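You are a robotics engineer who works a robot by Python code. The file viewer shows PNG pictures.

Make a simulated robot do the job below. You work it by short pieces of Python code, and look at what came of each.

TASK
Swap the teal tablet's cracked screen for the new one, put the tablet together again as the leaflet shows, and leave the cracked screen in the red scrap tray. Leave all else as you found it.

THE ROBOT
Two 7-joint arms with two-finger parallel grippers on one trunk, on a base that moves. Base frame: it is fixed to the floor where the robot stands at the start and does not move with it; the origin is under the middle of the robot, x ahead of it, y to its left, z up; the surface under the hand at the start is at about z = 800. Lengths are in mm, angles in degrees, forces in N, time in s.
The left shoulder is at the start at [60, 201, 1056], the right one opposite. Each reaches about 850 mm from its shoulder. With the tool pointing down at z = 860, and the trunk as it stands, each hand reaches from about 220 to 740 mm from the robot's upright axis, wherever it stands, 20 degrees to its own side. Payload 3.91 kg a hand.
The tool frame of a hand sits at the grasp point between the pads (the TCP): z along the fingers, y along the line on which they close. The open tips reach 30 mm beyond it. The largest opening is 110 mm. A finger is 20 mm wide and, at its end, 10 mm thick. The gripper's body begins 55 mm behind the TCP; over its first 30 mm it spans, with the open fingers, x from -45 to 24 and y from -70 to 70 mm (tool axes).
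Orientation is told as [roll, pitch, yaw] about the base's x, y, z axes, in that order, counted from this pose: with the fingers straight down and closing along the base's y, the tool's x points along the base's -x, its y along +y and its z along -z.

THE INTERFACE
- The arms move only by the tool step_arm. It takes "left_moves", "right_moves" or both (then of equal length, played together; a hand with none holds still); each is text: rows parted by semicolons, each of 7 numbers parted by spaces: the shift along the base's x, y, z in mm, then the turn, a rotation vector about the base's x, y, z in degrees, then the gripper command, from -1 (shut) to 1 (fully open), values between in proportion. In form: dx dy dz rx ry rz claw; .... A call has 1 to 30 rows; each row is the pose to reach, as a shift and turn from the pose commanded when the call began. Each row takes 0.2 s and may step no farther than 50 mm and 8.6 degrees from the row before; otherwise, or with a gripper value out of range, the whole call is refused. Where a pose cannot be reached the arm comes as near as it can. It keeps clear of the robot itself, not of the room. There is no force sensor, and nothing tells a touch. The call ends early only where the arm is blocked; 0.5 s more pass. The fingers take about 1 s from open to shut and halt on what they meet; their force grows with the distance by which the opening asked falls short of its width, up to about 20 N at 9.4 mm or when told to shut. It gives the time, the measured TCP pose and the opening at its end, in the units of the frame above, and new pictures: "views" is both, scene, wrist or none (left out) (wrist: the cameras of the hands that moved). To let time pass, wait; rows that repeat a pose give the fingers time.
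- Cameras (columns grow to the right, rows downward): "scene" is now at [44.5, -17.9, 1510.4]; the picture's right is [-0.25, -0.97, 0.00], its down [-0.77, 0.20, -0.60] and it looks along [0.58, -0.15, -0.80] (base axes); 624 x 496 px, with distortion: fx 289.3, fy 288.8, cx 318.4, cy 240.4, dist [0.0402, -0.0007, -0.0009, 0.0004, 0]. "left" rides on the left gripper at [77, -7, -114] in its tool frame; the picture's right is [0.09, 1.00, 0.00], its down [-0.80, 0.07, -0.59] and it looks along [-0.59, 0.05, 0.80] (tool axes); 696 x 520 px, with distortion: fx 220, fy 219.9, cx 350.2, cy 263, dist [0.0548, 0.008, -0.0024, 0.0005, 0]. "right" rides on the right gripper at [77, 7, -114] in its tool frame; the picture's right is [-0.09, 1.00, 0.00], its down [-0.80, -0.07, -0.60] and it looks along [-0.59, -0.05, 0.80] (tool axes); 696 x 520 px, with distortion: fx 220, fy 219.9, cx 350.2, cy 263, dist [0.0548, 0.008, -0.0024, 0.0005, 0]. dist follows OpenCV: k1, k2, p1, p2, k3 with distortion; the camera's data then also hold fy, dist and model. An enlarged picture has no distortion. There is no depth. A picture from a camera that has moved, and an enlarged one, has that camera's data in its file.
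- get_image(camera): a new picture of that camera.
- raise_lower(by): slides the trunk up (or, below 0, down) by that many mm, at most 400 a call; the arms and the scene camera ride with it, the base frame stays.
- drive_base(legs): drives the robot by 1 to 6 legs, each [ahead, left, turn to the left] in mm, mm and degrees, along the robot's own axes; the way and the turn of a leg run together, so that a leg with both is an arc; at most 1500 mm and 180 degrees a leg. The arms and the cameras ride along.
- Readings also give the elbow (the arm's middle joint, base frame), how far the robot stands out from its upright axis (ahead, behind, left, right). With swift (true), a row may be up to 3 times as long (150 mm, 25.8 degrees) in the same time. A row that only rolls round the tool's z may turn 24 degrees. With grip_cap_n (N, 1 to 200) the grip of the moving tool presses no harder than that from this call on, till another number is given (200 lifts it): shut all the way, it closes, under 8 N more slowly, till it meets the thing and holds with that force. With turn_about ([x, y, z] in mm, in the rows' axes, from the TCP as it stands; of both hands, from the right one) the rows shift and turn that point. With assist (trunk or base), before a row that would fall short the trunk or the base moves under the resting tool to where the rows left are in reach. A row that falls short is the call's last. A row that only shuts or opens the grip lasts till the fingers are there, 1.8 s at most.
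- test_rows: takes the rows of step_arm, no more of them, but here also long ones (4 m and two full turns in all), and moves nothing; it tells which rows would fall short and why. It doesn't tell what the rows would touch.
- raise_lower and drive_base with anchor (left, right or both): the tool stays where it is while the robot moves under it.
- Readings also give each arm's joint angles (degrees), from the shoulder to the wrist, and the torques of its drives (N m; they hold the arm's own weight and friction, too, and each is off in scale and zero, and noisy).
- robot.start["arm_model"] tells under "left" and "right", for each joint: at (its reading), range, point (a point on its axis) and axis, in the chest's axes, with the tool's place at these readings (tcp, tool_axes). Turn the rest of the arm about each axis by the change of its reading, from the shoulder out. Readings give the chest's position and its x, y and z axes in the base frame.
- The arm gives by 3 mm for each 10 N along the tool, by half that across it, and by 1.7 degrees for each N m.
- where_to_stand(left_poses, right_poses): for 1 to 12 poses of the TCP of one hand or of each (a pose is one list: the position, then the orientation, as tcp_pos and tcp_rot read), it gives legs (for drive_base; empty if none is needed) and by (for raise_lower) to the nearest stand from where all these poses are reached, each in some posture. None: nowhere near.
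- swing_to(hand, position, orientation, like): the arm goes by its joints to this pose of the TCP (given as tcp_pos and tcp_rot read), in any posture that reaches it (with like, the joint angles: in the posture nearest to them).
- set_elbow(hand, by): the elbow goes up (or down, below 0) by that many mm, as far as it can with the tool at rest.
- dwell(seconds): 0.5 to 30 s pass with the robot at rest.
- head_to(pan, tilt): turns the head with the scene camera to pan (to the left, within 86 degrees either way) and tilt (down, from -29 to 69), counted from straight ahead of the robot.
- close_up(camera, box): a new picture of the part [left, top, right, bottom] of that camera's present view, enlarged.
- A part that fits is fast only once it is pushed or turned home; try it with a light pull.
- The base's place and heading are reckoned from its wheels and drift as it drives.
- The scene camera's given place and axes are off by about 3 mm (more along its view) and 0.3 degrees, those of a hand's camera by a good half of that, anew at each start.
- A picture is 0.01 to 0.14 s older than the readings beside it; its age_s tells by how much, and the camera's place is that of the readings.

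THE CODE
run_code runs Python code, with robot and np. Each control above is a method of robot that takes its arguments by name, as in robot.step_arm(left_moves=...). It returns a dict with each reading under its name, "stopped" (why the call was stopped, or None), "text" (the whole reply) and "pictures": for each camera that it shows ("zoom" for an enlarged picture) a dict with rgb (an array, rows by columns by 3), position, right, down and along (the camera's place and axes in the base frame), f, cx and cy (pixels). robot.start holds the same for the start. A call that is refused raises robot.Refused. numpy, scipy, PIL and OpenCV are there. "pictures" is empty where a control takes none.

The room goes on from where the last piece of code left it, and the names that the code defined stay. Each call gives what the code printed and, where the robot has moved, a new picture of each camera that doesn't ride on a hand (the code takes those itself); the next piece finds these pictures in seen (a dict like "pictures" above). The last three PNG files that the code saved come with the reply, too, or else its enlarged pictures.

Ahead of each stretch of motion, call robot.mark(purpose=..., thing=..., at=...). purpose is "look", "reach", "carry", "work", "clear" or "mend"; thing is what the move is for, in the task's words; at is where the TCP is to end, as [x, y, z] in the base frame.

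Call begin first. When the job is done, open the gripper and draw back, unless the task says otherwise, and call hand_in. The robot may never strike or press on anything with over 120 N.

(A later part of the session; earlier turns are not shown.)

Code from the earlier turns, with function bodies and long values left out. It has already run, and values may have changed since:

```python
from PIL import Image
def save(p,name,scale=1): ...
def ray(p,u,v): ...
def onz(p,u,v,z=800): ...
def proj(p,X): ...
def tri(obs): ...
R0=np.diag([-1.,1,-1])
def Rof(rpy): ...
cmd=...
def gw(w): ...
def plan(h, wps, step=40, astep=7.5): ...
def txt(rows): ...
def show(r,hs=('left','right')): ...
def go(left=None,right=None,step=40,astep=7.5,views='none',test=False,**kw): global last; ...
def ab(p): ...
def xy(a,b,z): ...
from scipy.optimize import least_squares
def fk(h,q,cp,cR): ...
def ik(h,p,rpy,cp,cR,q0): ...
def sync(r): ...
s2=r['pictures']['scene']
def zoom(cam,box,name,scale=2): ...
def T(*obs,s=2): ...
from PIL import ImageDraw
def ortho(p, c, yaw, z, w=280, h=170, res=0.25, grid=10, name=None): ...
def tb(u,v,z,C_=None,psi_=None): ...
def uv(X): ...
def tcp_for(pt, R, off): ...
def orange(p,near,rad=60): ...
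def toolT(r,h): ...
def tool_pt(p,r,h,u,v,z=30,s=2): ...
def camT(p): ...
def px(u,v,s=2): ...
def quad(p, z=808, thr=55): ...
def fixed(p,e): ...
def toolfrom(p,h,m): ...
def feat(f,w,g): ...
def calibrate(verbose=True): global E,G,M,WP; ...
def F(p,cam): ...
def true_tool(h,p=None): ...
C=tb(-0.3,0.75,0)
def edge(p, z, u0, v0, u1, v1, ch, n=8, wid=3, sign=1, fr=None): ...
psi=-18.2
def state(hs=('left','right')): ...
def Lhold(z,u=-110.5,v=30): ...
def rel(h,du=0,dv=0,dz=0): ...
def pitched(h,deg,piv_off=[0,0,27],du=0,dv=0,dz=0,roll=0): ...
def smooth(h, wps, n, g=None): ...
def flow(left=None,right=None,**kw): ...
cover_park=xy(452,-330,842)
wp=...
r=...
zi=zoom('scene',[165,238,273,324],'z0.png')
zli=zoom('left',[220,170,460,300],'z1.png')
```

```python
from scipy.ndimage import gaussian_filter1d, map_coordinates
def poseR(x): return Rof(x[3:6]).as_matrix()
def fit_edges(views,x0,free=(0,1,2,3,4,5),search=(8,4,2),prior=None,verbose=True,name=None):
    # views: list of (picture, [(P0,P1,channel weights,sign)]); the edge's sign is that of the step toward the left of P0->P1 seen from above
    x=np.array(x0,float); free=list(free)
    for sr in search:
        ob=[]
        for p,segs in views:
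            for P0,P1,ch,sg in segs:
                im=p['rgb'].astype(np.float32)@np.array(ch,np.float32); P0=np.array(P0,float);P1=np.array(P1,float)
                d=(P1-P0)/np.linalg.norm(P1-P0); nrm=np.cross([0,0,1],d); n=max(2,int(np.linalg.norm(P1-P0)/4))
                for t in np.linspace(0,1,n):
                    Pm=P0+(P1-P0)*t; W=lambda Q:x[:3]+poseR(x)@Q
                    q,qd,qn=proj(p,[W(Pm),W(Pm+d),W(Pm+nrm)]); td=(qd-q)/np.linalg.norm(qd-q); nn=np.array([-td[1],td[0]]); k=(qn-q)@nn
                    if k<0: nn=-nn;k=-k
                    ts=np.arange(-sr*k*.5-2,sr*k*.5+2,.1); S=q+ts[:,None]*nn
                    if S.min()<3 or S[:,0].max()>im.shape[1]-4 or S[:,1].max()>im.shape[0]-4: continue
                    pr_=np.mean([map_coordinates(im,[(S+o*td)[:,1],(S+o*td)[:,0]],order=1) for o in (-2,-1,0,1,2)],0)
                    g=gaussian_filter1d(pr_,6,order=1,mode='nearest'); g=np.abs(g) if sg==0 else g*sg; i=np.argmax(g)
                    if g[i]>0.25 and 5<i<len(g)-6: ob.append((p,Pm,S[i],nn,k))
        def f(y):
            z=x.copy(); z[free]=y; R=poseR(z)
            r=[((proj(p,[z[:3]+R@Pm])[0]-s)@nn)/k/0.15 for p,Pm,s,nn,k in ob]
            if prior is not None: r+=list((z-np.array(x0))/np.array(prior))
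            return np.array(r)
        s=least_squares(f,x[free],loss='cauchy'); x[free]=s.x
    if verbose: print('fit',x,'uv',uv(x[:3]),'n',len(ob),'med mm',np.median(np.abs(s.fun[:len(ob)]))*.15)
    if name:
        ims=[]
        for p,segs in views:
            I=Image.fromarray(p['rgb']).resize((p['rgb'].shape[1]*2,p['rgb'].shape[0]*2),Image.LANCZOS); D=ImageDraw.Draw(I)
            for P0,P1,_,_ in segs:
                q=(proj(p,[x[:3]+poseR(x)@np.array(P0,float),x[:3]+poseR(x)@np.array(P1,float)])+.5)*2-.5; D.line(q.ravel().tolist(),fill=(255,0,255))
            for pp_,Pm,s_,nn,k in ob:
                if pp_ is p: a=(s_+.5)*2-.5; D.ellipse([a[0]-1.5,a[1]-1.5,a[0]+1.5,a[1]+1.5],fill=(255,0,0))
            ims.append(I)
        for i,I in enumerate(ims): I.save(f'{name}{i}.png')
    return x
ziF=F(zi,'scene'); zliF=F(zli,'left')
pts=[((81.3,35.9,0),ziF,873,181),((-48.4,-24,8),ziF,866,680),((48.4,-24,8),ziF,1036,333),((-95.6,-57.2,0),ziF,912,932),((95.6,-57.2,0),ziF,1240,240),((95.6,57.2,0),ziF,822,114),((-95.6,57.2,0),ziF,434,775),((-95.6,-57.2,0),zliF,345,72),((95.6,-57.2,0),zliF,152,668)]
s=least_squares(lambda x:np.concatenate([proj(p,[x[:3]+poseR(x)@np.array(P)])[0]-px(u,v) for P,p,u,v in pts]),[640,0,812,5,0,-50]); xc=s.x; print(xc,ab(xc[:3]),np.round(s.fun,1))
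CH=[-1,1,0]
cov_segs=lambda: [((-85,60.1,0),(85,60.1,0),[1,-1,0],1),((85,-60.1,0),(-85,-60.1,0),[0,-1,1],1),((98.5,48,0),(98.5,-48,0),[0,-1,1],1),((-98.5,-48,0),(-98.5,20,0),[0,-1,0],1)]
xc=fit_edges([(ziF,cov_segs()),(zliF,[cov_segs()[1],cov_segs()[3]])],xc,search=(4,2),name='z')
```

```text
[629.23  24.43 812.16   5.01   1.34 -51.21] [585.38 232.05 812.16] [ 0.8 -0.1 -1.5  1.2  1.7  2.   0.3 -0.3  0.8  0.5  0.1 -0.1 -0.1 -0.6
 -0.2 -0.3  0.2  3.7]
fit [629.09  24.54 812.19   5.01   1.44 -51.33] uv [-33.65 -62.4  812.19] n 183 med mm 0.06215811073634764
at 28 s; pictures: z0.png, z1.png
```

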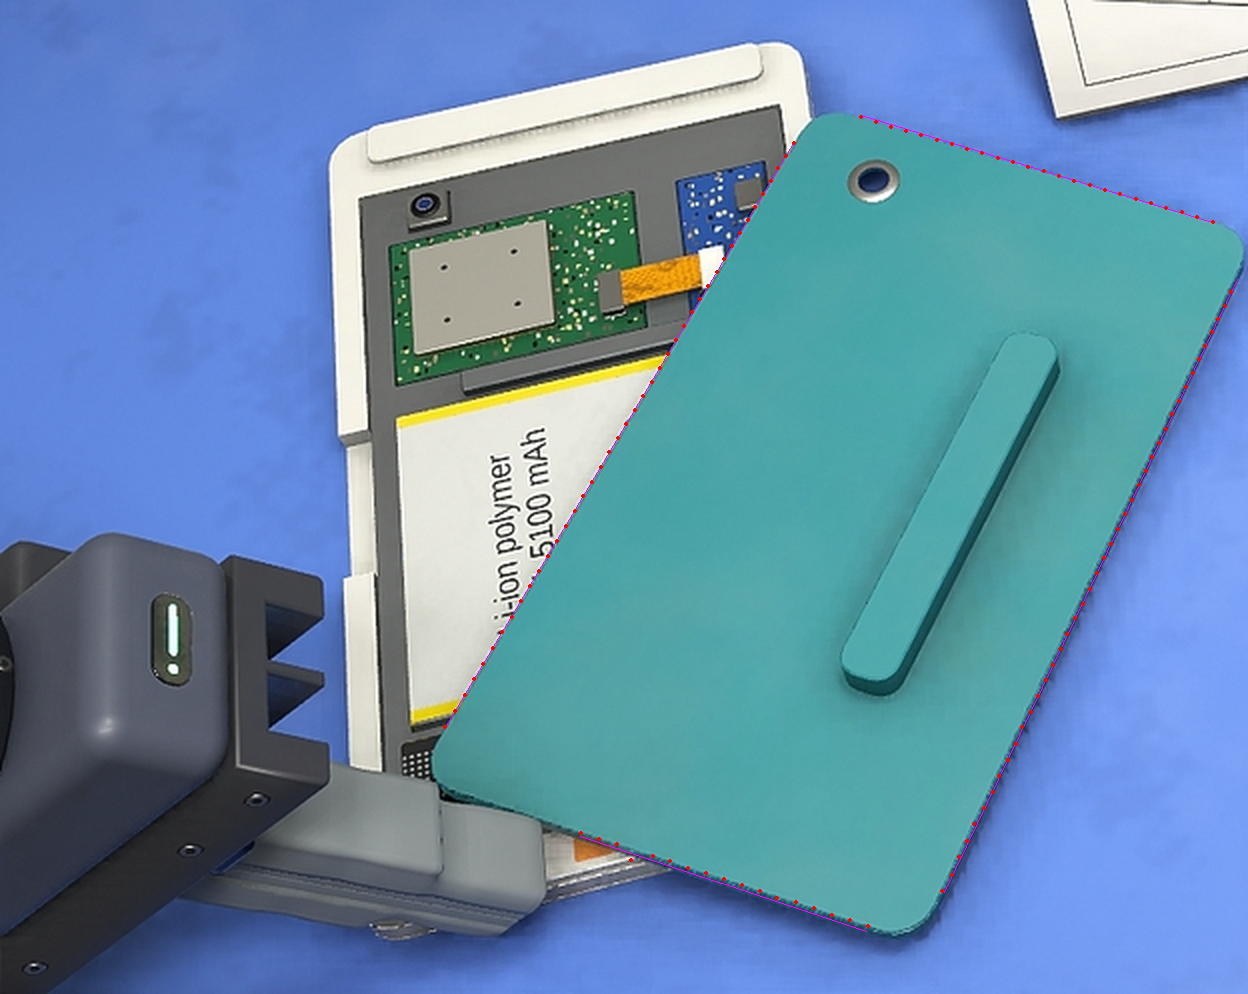

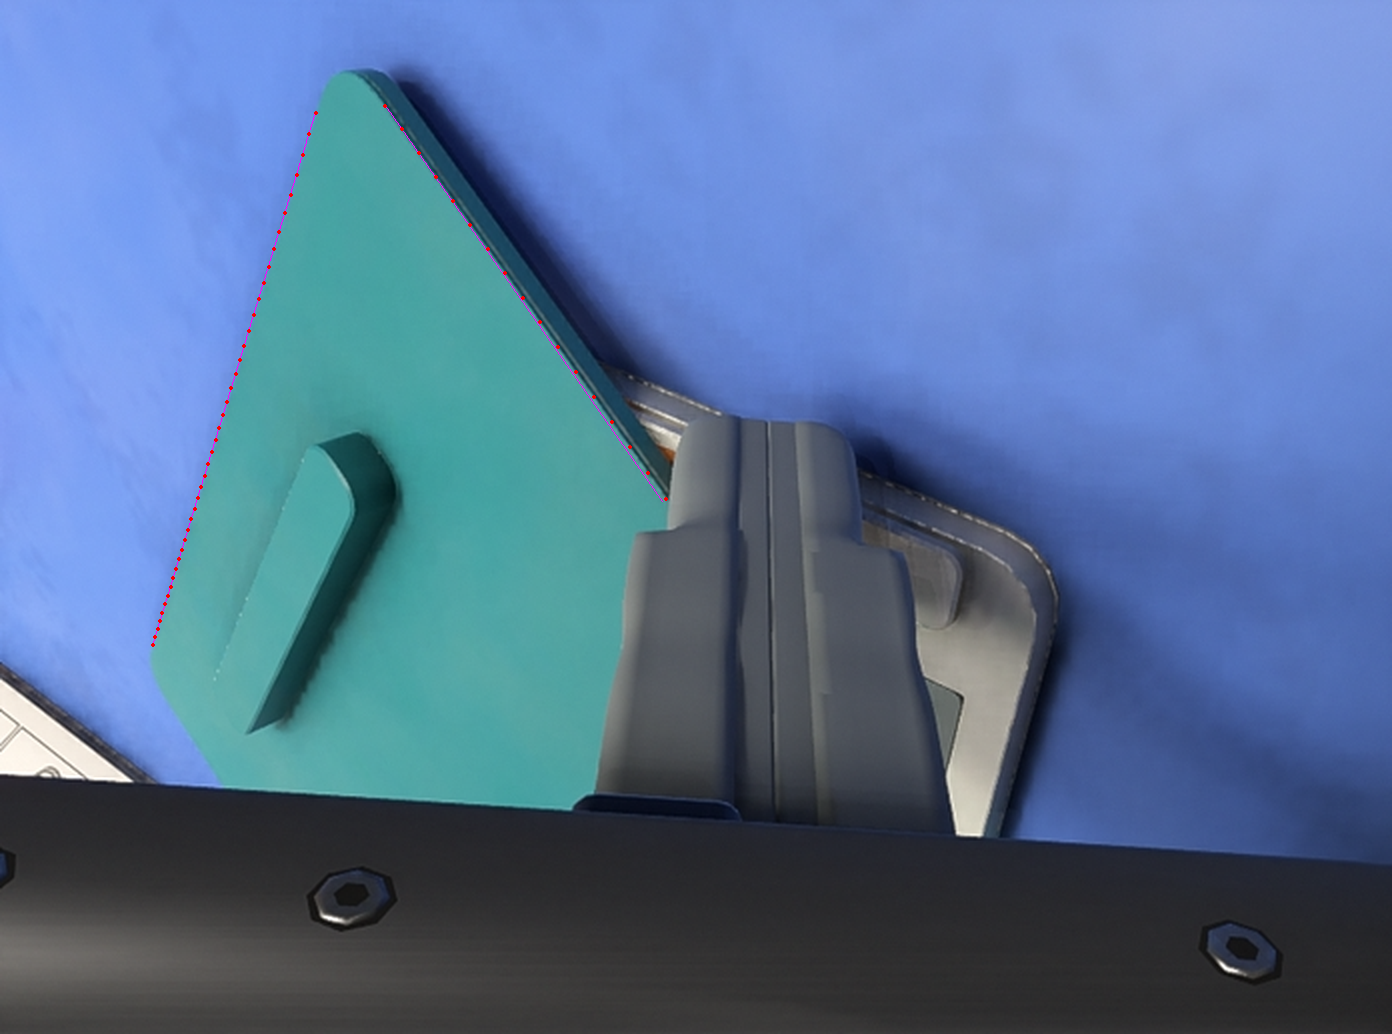

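```python
Rc=Rof(xc[3:]); Gc=xc[:3]+Rc.apply([0,-24,31]); Gc_pre=xc[:3]+Rc.apply([0,-24,50])
RL2=[0,-45,psi-1]
Lhov=tcp_for(tb(-55,95,845),Rof(RL2),[10,0,30]); print(uv(Lhov),Rof(RL2).as_matrix()@R0)
eL=cmd['left']['R'].as_euler('xyz',degrees=True)
wl=[(rel('left',-5,3,18),eL,-1,2),(Lhov,RL2,-1)]
wr=[(xy(455,-300,890),[0,0,-21],-1,1.5),(xy(520,20,905),[2,0,-38],gw(20)),(Gc_pre+[0,0,18]+xy(-8,-25,0),xc[3:],gw(40)),(Gc_pre,xc[3:],gw(40),1.5)]
flow(left=wl,right=wr,test=True)
robot.mark(purpose='mend',thing="teal tablet's back cover",at=Gc.tolist())
r=flow(left=wl,right=wr)
state()
zs12=zoom('scene',[170,225,284,335],'z1.png'); zr12=zoom('right',[220,20,520,290],'z0.png')
```

```text
[-69.14  95.25 873.28] [[-0.67  0.33  0.67]
 [ 0.23  0.94 -0.23]
 [-0.71  0.   -0.71]]
every row is in reach
left [644.7 184.9 871.3] [  0.4 -44.7 -19.2] w 0.1 cmd [644.62 185.38 873.28] elb [487.6, 333.8, 1312.2] 
  j [11.7, 32.5, -0.9, 137.4, 9.1, -38.6, -29.1] tq [-4.31, -10.08, 3.95, -1.94, 0.13, -0.85, 0.16]
right [605.5   5.4 857.8] [  4.7   1.1 -51.1] w 39.8 cmd [607.76   5.93 859.89] elb [382.2, -63.4, 1283.1] 
  j [-42.0, 59.3, -16.4, 88.1, 0.4, 40.7, 62.9] tq [-5.78, -15.18, 0.24, -3.59, 0.04, 0.07, -0.06]
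t 31.4 stopped None
left uvz [-69.41  94.79 871.21] rpy [  0.28 -44.71 -19.19] dev [-0.27 -0.46 -2.07] [0.28 0.21 0.21] w 0.1
right uvz [-49.8  -86.61 859.1 ] rpy [  4.79   1.02 -51.17] dev [-1.7   0.13 -0.79] [-0.47 -0.09  0.16] w 39.8
at 31 s; pictures: scene, z1.png, z0.png
```

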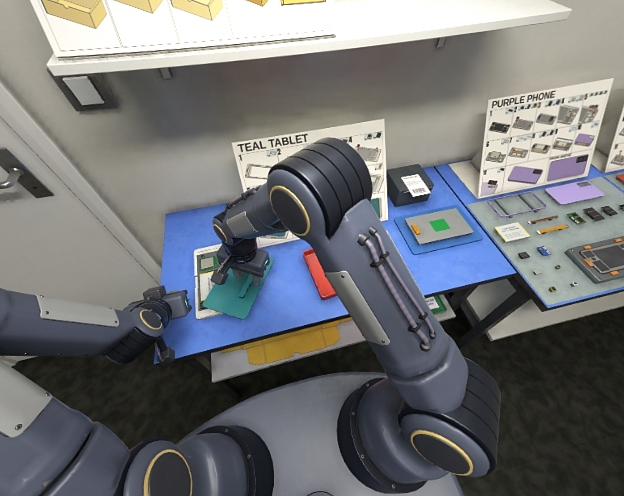

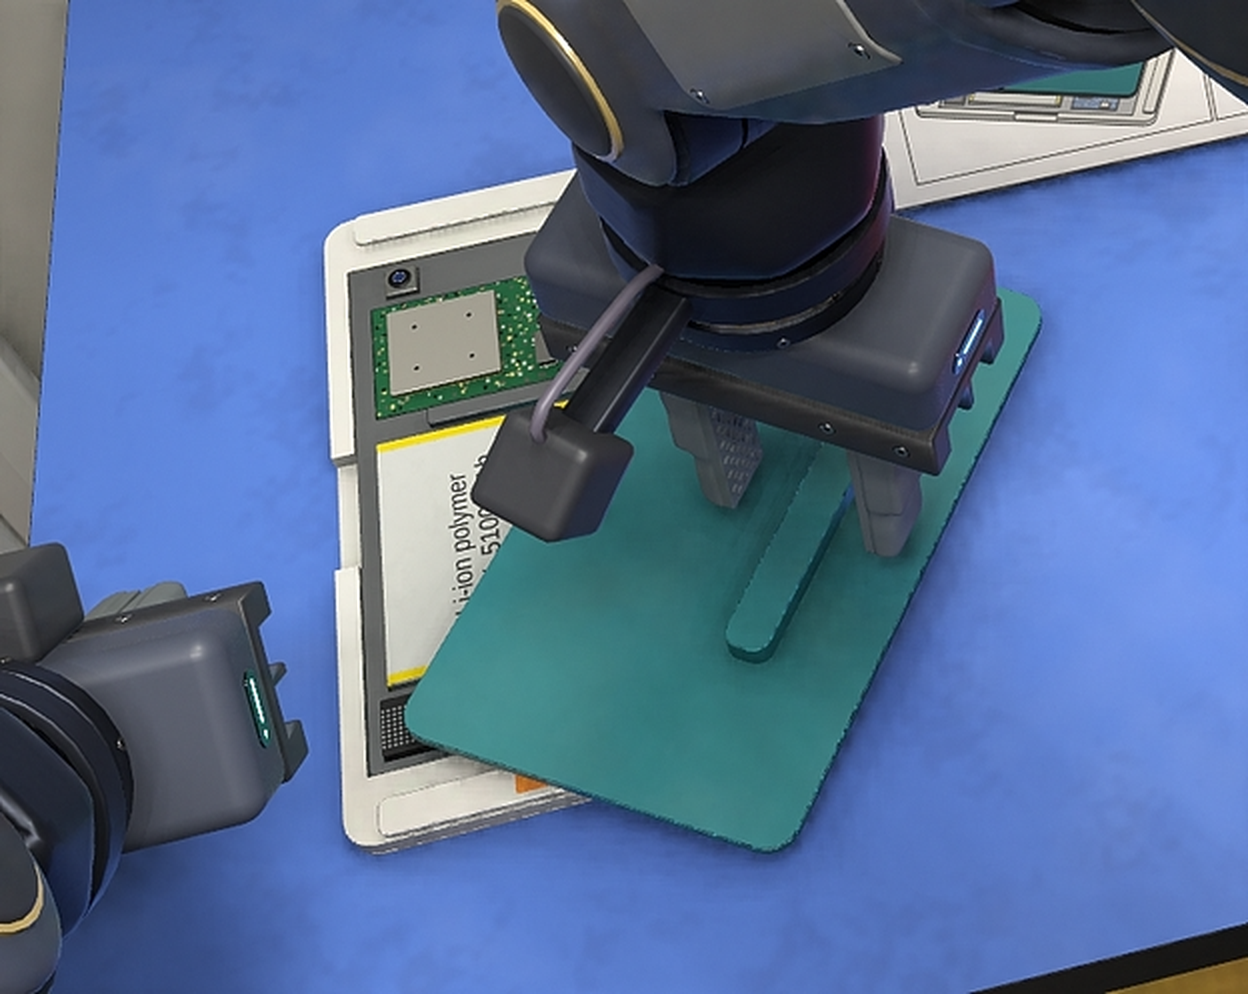

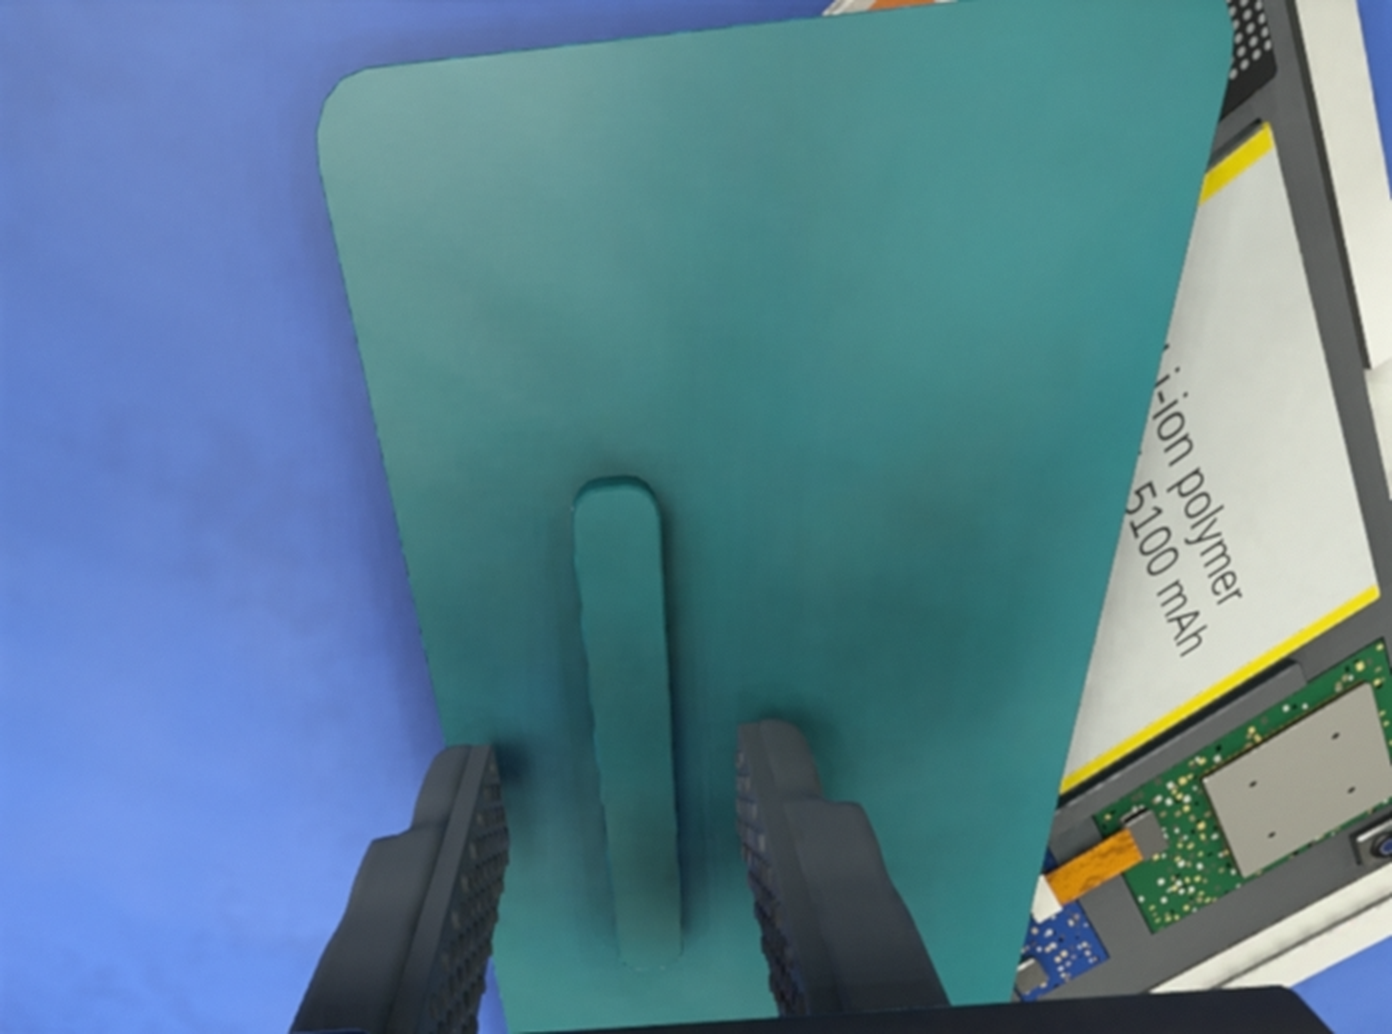

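```python
p=F(zr12,'right')
segs=[((-70,60.1,0),(70,60.1,0),[1,-1,0],1),((15,-60.1,0),(-85,-60.1,0),[0,-1,1],1),((-98.5,-48,0),(-98.5,5,0),[0,-1,1],1),((40,-31,8),(-40,-31,8),[0,-1,0],0)]
xr=fit_edges([(p,segs[:3])],xc,search=(6,3,2),prior=[3,3,2,.5,.5,2])
t,R=true_tool('right',zr12); Rr=Rof(xr[3:]); print('tool in cover frame',Rr.inv().apply(t-xr[:3]),(Rr.inv()*R).as_rotvec(degrees=True))
def target_from(h,pic,P,Q):
    # the command that takes the tool, as this picture sees it, to P,Q
    t,R=true_tool(h,pic); return cmd[h]['p']+(P-t), (Q*R.inv())*cmd[h]['R']
P,Q=target_from('right',zr12,xr[:3]+Rr.apply([0,-24,31.2]),Rr); print(P,Gc,Q.as_euler('xyz',degrees=True))
```

```text
fit [630.57  24.63 812.12   4.96   1.6  -51.33] uv [-32.28 -61.85 812.12] n 67 med mm 0.021705510524998795
tool in cover frame [ -2.46 -26.14  49.37] [-0.18 -0.57  0.21]
[611.88   6.71 841.91] [608.76   7.34 840.97] [  5.19   2.03 -51.48]
at 31 s; pictures: none, as the robot has not moved
```

```python
r=go(right=[(P+Rr.apply([0,0,6]),Q,gw(28),1),(P,Q,gw(22),2),(None,None,-1,1),(None,None,None,1)])
state(['right']); zr13=zoom('right',[220,20,520,290],'z0.png')
xr=fit_edges([(F(zr13,'right'),segs[:3])],xr,search=(4,2),prior=[3,3,3,1,1,2])
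t,R=true_tool('right',zr13); Rr=Rof(xr[3:]); print('tool in cover frame',Rr.inv().apply(t-xr[:3]),(Rr.inv()*R).as_rotvec(degrees=True))
def hand_pts(p,R,w=0):
    pts=[]
    for z in (-55,-85,-110):
        for x in (-24,24):
            for y in np.linspace(-75,75,7): pts.append([x,y,z])
        pts+=[[-45,-18,z],[-45,18,z]]
    for z in np.linspace(-55,30,9):
        for x in (-10,10):
            for s in (-1,1): pts+=[[x,s*w/2,z],[x,s*(w/2+(10 if z>5 else 14)),z]]
    for x in (60,98):
        for y in (-24,24):
            for z in (-100,-142): pts.append([x,y,z])
    for z in (-130,-160,-205,-245):
        for a in range(0,360,45): pts.append([48*np.cos(np.radians(a)),48*np.sin(np.radians(a)),z])
    return p+np.array(pts)@(R.as_matrix()@R0).T
def plate_pts(p,R,u=(-98.5,98.5),v=(-36,84),z=-35):
    e=[[a,b,z] for a in np.linspace(*u,21) for b in v]+[[a,b,z] for a in u for b in np.linspace(*v,13)]
    return p+R.apply(e)
from scipy.spatial.distance import cdist
def check(wps,other='left',load=None,w=14,ow=0,h='right'):
    O=hand_pts(cmd[other]['p'],cmd[other]['R'],ow)
    for p,R,g in smooth(h,wps,None):
        H=hand_pts(p,R,w); L=plate_pts(p,R,**load) if load is not None else H; Al=np.r_[H,L]; Q=np.array([ab(x) for x in Al])
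        m=(Q[:,1]<185)&(Q[:,1]>-265); lf=(690+(Q[m,2]-800)*.25-Q[m,0]).min() if m.any() else 999
        m=(Q[:,1]<50)&(Q[:,1]>-212)&(Q[:,0]>470); tr=(Q[m,2]-828).min() if m.any() else 999
        print(ab(p).round(),R.as_euler('xyz',degrees=True).round(),'other',cdist(Al,O).min().round(),'leaflet',round(lf),'tray',round(tr),'low',Q[:,2].min().round())
cover_park=xy(453,-330,835)
wp=[(rel('right',0,0,24),[2,1,-51.4],-1,2),(xy(535,150,885),[0,0,-60],-1),(xy(470,-170,895),[0,0,-103],-1),(xy(453,-330,862),[0,0,-109.4],-1),(cover_park,[0,0,-109.4],-1,2.5)]
check(wp,load={}); flow(right=wp,test=True);
```

```text
right [611.1   6.3 840.7] [  4.9   1.6 -51.7] w 13.0 cmd [611.88   6.71 841.91] elb [393.5, -63.3, 1272.7] 
  j [-40.6, 61.8, -15.9, 86.7, 1.0, 39.3, 62.5] tq [-6.64, -14.56, 0.0, -2.67, 0.1, 0.19, -0.05]
t 32.9 stopped None
right uvz [-45.06 -84.29 841.29] rpy [  4.98   1.58 -51.76] dev [-0.63  0.42 -0.62] [-0.47 -0.12 -0.27] w 13.0
fit [630.8   24.83 811.64   4.96   1.69 -51.51] uv [-32.12 -61.59 811.64] n 57 med mm 0.0307403607214116
tool in cover frame [  0.77 -23.41  31.83] [ 0.03 -0.13 -0.24]
[575. 210. 851.] [  4.   2. -51.] other 40.0 leaflet 22 tray 999 low 811.0
[575. 210. 860.] [  3.   1. -51.] other 39.0 leaflet 25 tray 999 low 822.0
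[571. 205. 870.] [  1.   1. -52.] other 42.0 leaflet 26 tray 999 low 833.0
[547. 171. 882.] [  0.   0. -57.] other 59.0 leaflet 25 tray 999 low 846.0
[529. 137. 886.] [  0.   0. -62.] other 70.0 leaflet 44 tray 23 low 851.0
[517. 103. 888.] [  0.   0. -67.] other 94.0 leaflet 58 tray 25 low 853.0
[507.  68. 890.] [  0.   0. -73.] other 126.0 leaflet 70 tray 27 low 855.0
[499.  32. 891.] [  0.   0. -79.] other 162.0 leaflet 83 tray 28 low 856.0
[492.  -6. 893.] [  0.   0. -84.] other 202.0 leaflet 94 tray 30 low 858.0
[487. -44. 894.] [  0.   0. -90.] other 243.0 leaflet 106 tray 31 low 859.0
[482. -82. 894.] [  0.   0. -95.] other 285.0 leaflet 117 tray 31 low 859.0
[ 477. -120.  895.] [  0.   0. -99.] other 327.0 leaflet 128 tray 32 low 860.0
[ 472. -157.  895.] [   0.    0. -102.] other 368.0 leaflet 137 tray 32 low 860.0
[ 467. -196.  894.] [   0.    0. -104.] other 409.0 leaflet 148 tray 31 low 859.0
[ 461. -243.  888.] [   0.    0. -106.] other 458.0 leaflet 157 tray 25 low 853.0
[ 457. -289.  879.] [   0.    0. -108.] other 504.0 leaflet 161 tray 16 low 844.0
[ 454. -321.  869.] [   0.    0. -109.] other 537.0 leaflet 161 tray 999 low 834.0
[ 453. -330.  860.] [   0.    0. -109.] other 546.0 leaflet 159 tray 999 low 825.0
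[ 453. -330.  852.] [   0.    0. -109.] other 546.0 leaflet 157 tray 999 low 817.0
[ 453. -330.  844.] [   0.    0. -109.] other 546.0 leaflet 155 tray 999 low 809.0
[ 453. -330.  835.] [   0.    0. -109.] other 546.0 leaflet 153 tray 999 low 800.0
every row is in reach
at 33 s; pictures: scene, z0.png
```

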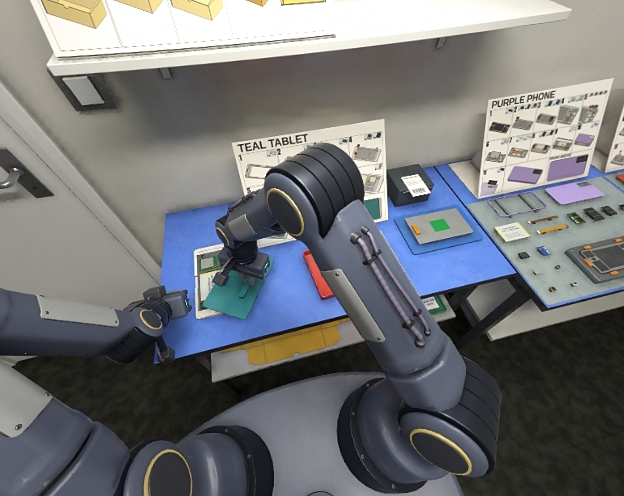

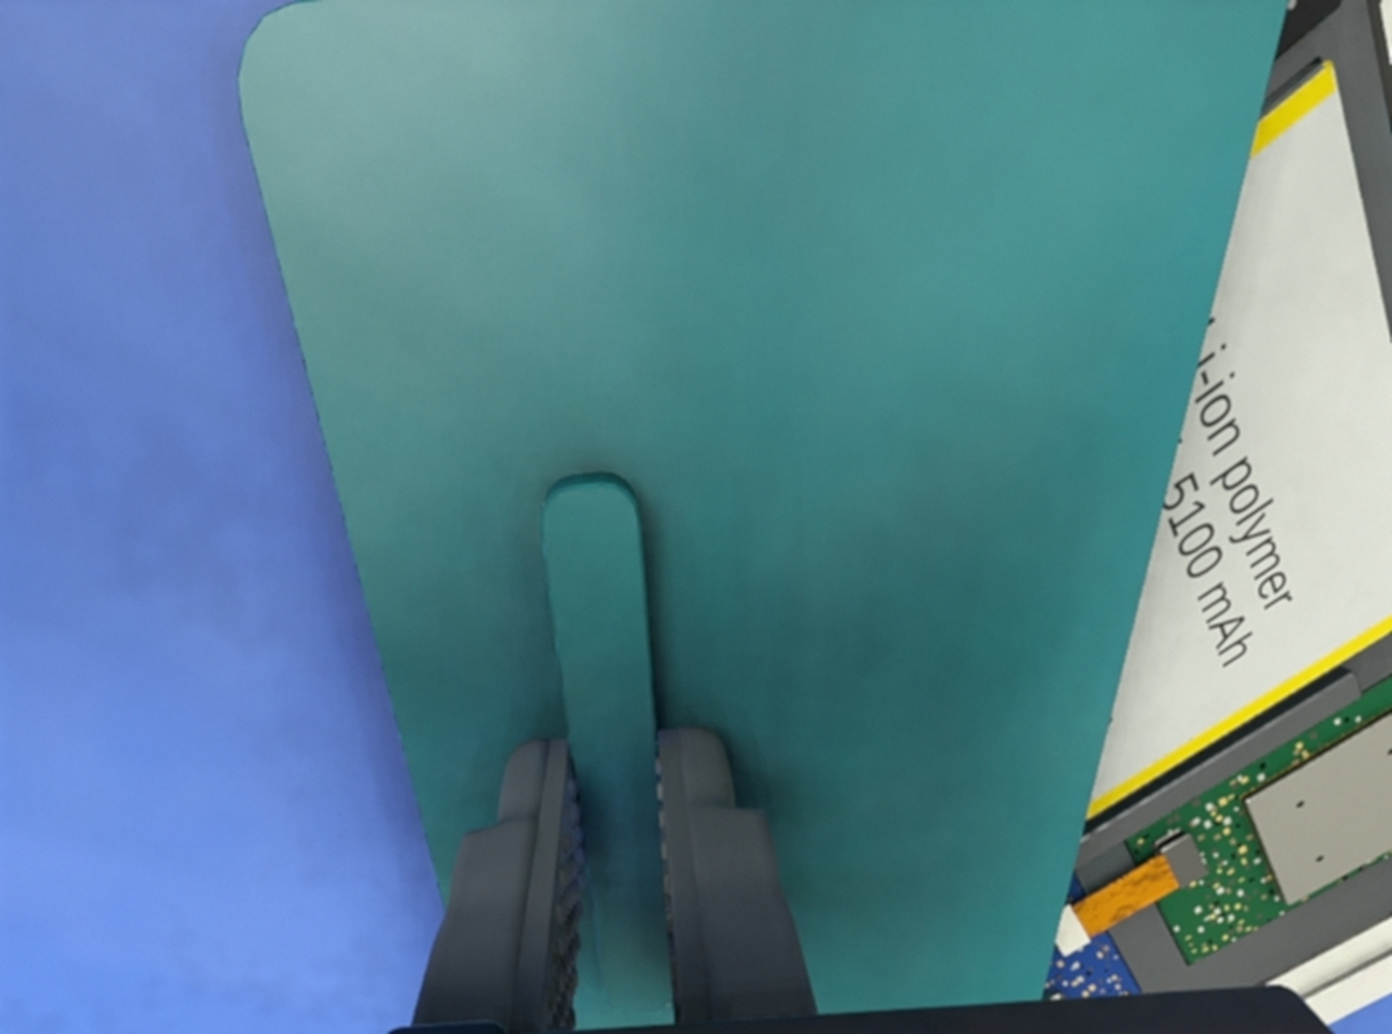

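```python
wp[-1]=(cover_park+[0,0,5],[0,0,-109.4],-1,2)
robot.mark(purpose='carry',thing="teal tablet's back cover",at=cover_park.tolist())
r=flow(right=wp); state(['right'])
zi=zoom('scene',[165,238,273,324],'z0.png'); zli=zoom('left',[150,150,400,300],'z1.png'); zr14=zoom('right',[130,0,570,300],'z2.png')
```

```text
right [ 317.3 -462.3  837.7] [  -0.3   -0.3 -109.3] w 13.0 cmd [ 317.67 -461.73  840.  ] elb [260.4, -300.7, 1306.5] 
  j [13.7, 33.9, -36.9, 104.5, 8.8, 33.1, 39.3] tq [-5.54, -12.31, -0.89, -3.01, -0.04, 0.15, 0.07]
t 38.1 stopped None
right uvz [-175.1  -622.19  839.97] rpy [  -0.08   -0.43 -109.45] dev [ 2.51 -0.58 -0.03] [-0.38  0.22 -0.05] w 13.0
at 38 s; pictures: scene, z0.png, z1.png, z2.png
```

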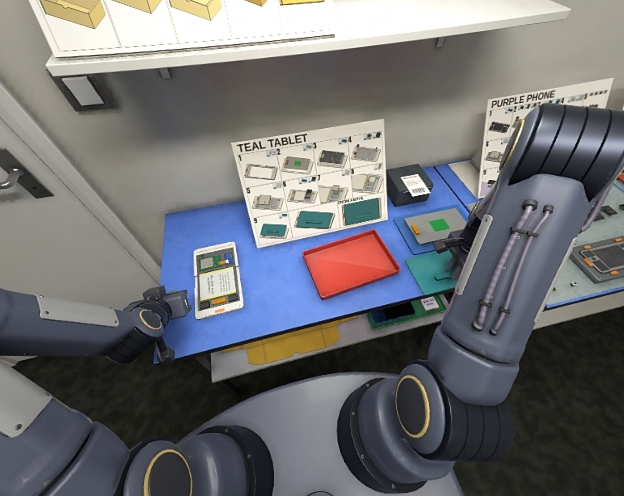

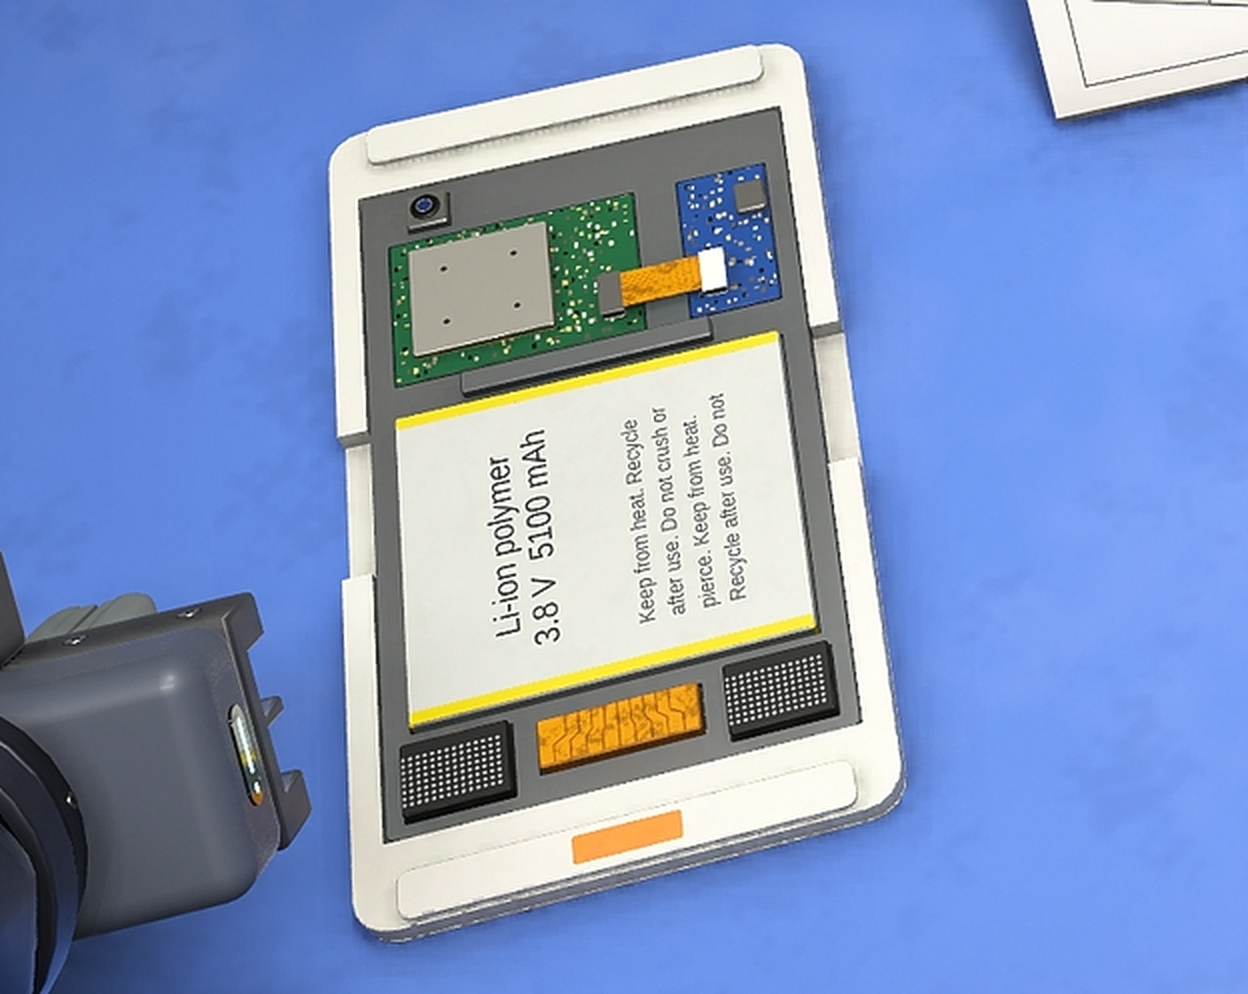

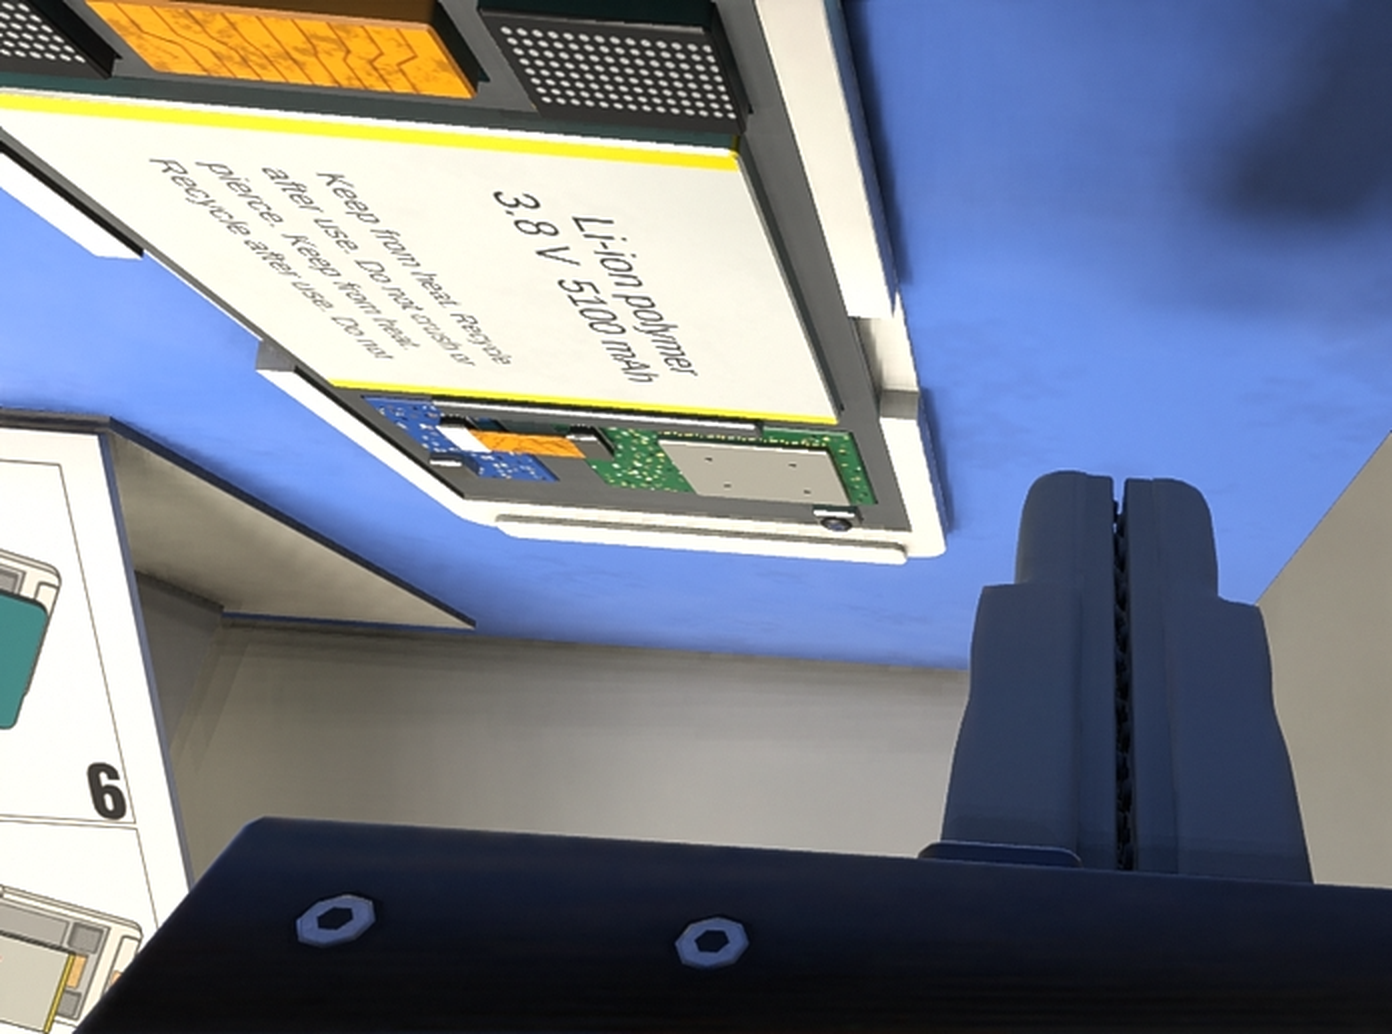

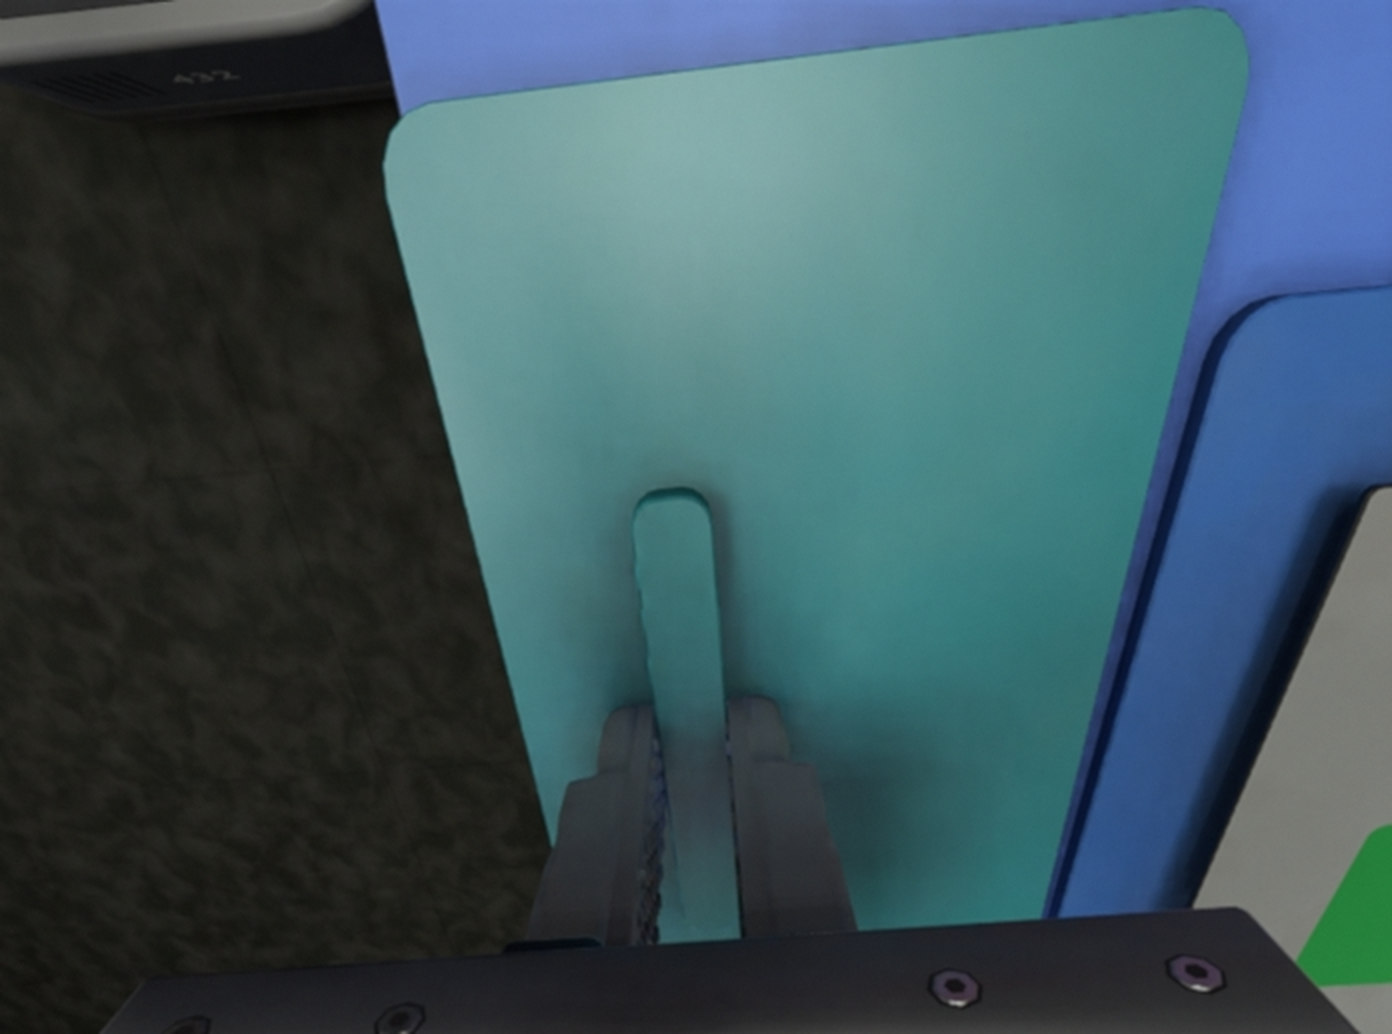

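```python
zr15=zoom('right',[470,110,696,300],'z2.png')
zli2=zoom('left',[230,170,346,256],'z1.png')
ziF=F(zi,'scene'); zliF=F(zli,'left'); zli2F=F(zli2,'left')
for n,o in dict(nLnear_in=[(ziF,373,574),(zliF,847,318)],nLnear_out=[(ziF,343,579),(zliF,893,319)],nLfar_out=[(ziF,338,436),(zliF,918,416)],nLfar_floor=[(ziF,345,447),(zliF,919,391)],nLfar_in=[(ziF,367,431),(zliF,881,417)],
  nRnear_in=[(ziF,830,462),(zliF,133,258)],nRfar_in=[(ziF,811,326),(zliF,290,372)],
  batNL=[(ziF,410,725),(zliF,735,152)],batFL=[(ziF,396,419),(zliF,836,423)],conn=[(ziF,539,720),(zliF,473,97)],pocketFL=[(ziF,358,198),(zliF,910,531)],d1=[(ziF,446,321),(zliF,793,465)],d2=[(ziF,514,252),(zliF,727,486)]).items():
    X,e=T(*o); print(n,uv(X),e)
ortho(ziF,C,psi,808.5,name='z0.png');
```

```text
nLnear_in [-19.57  51.1  806.72] [0.58, 0.58]
nLnear_out [-18.34  58.09 805.77] [0.68, 0.68]
nLfar_out [ 22.64  57.99 804.53] [0.76, 0.76]
nLfar_floor [ 22.27  57.89 799.73] [0.81, 0.81]
nLfar_in [ 21.42  51.09 805.62] [0.54, 0.54]
nRnear_in [-20.83 -55.74 806.73] [1.18, 1.18]
nRfar_in [ 19.72 -55.93 806.16] [1.05, 1.05]
batNL [-62.45  44.28 807.76] [0.85, 0.85]
batFL [ 21.07  43.23 807.8 ] [0.9, 0.9]
conn [-69.88  16.08 808.2 ] [0.79, 0.79]
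pocketFL [ 92.09  49.71 805.42] [1.16, 1.16]
d1 [ 46.67  30.21 807.22] [0.87, 0.87]
d2 [ 62.72  12.75 807.17] [0.82, 0.82]
at 38 s; pictures: z2.png, z1.png, z0.png
```

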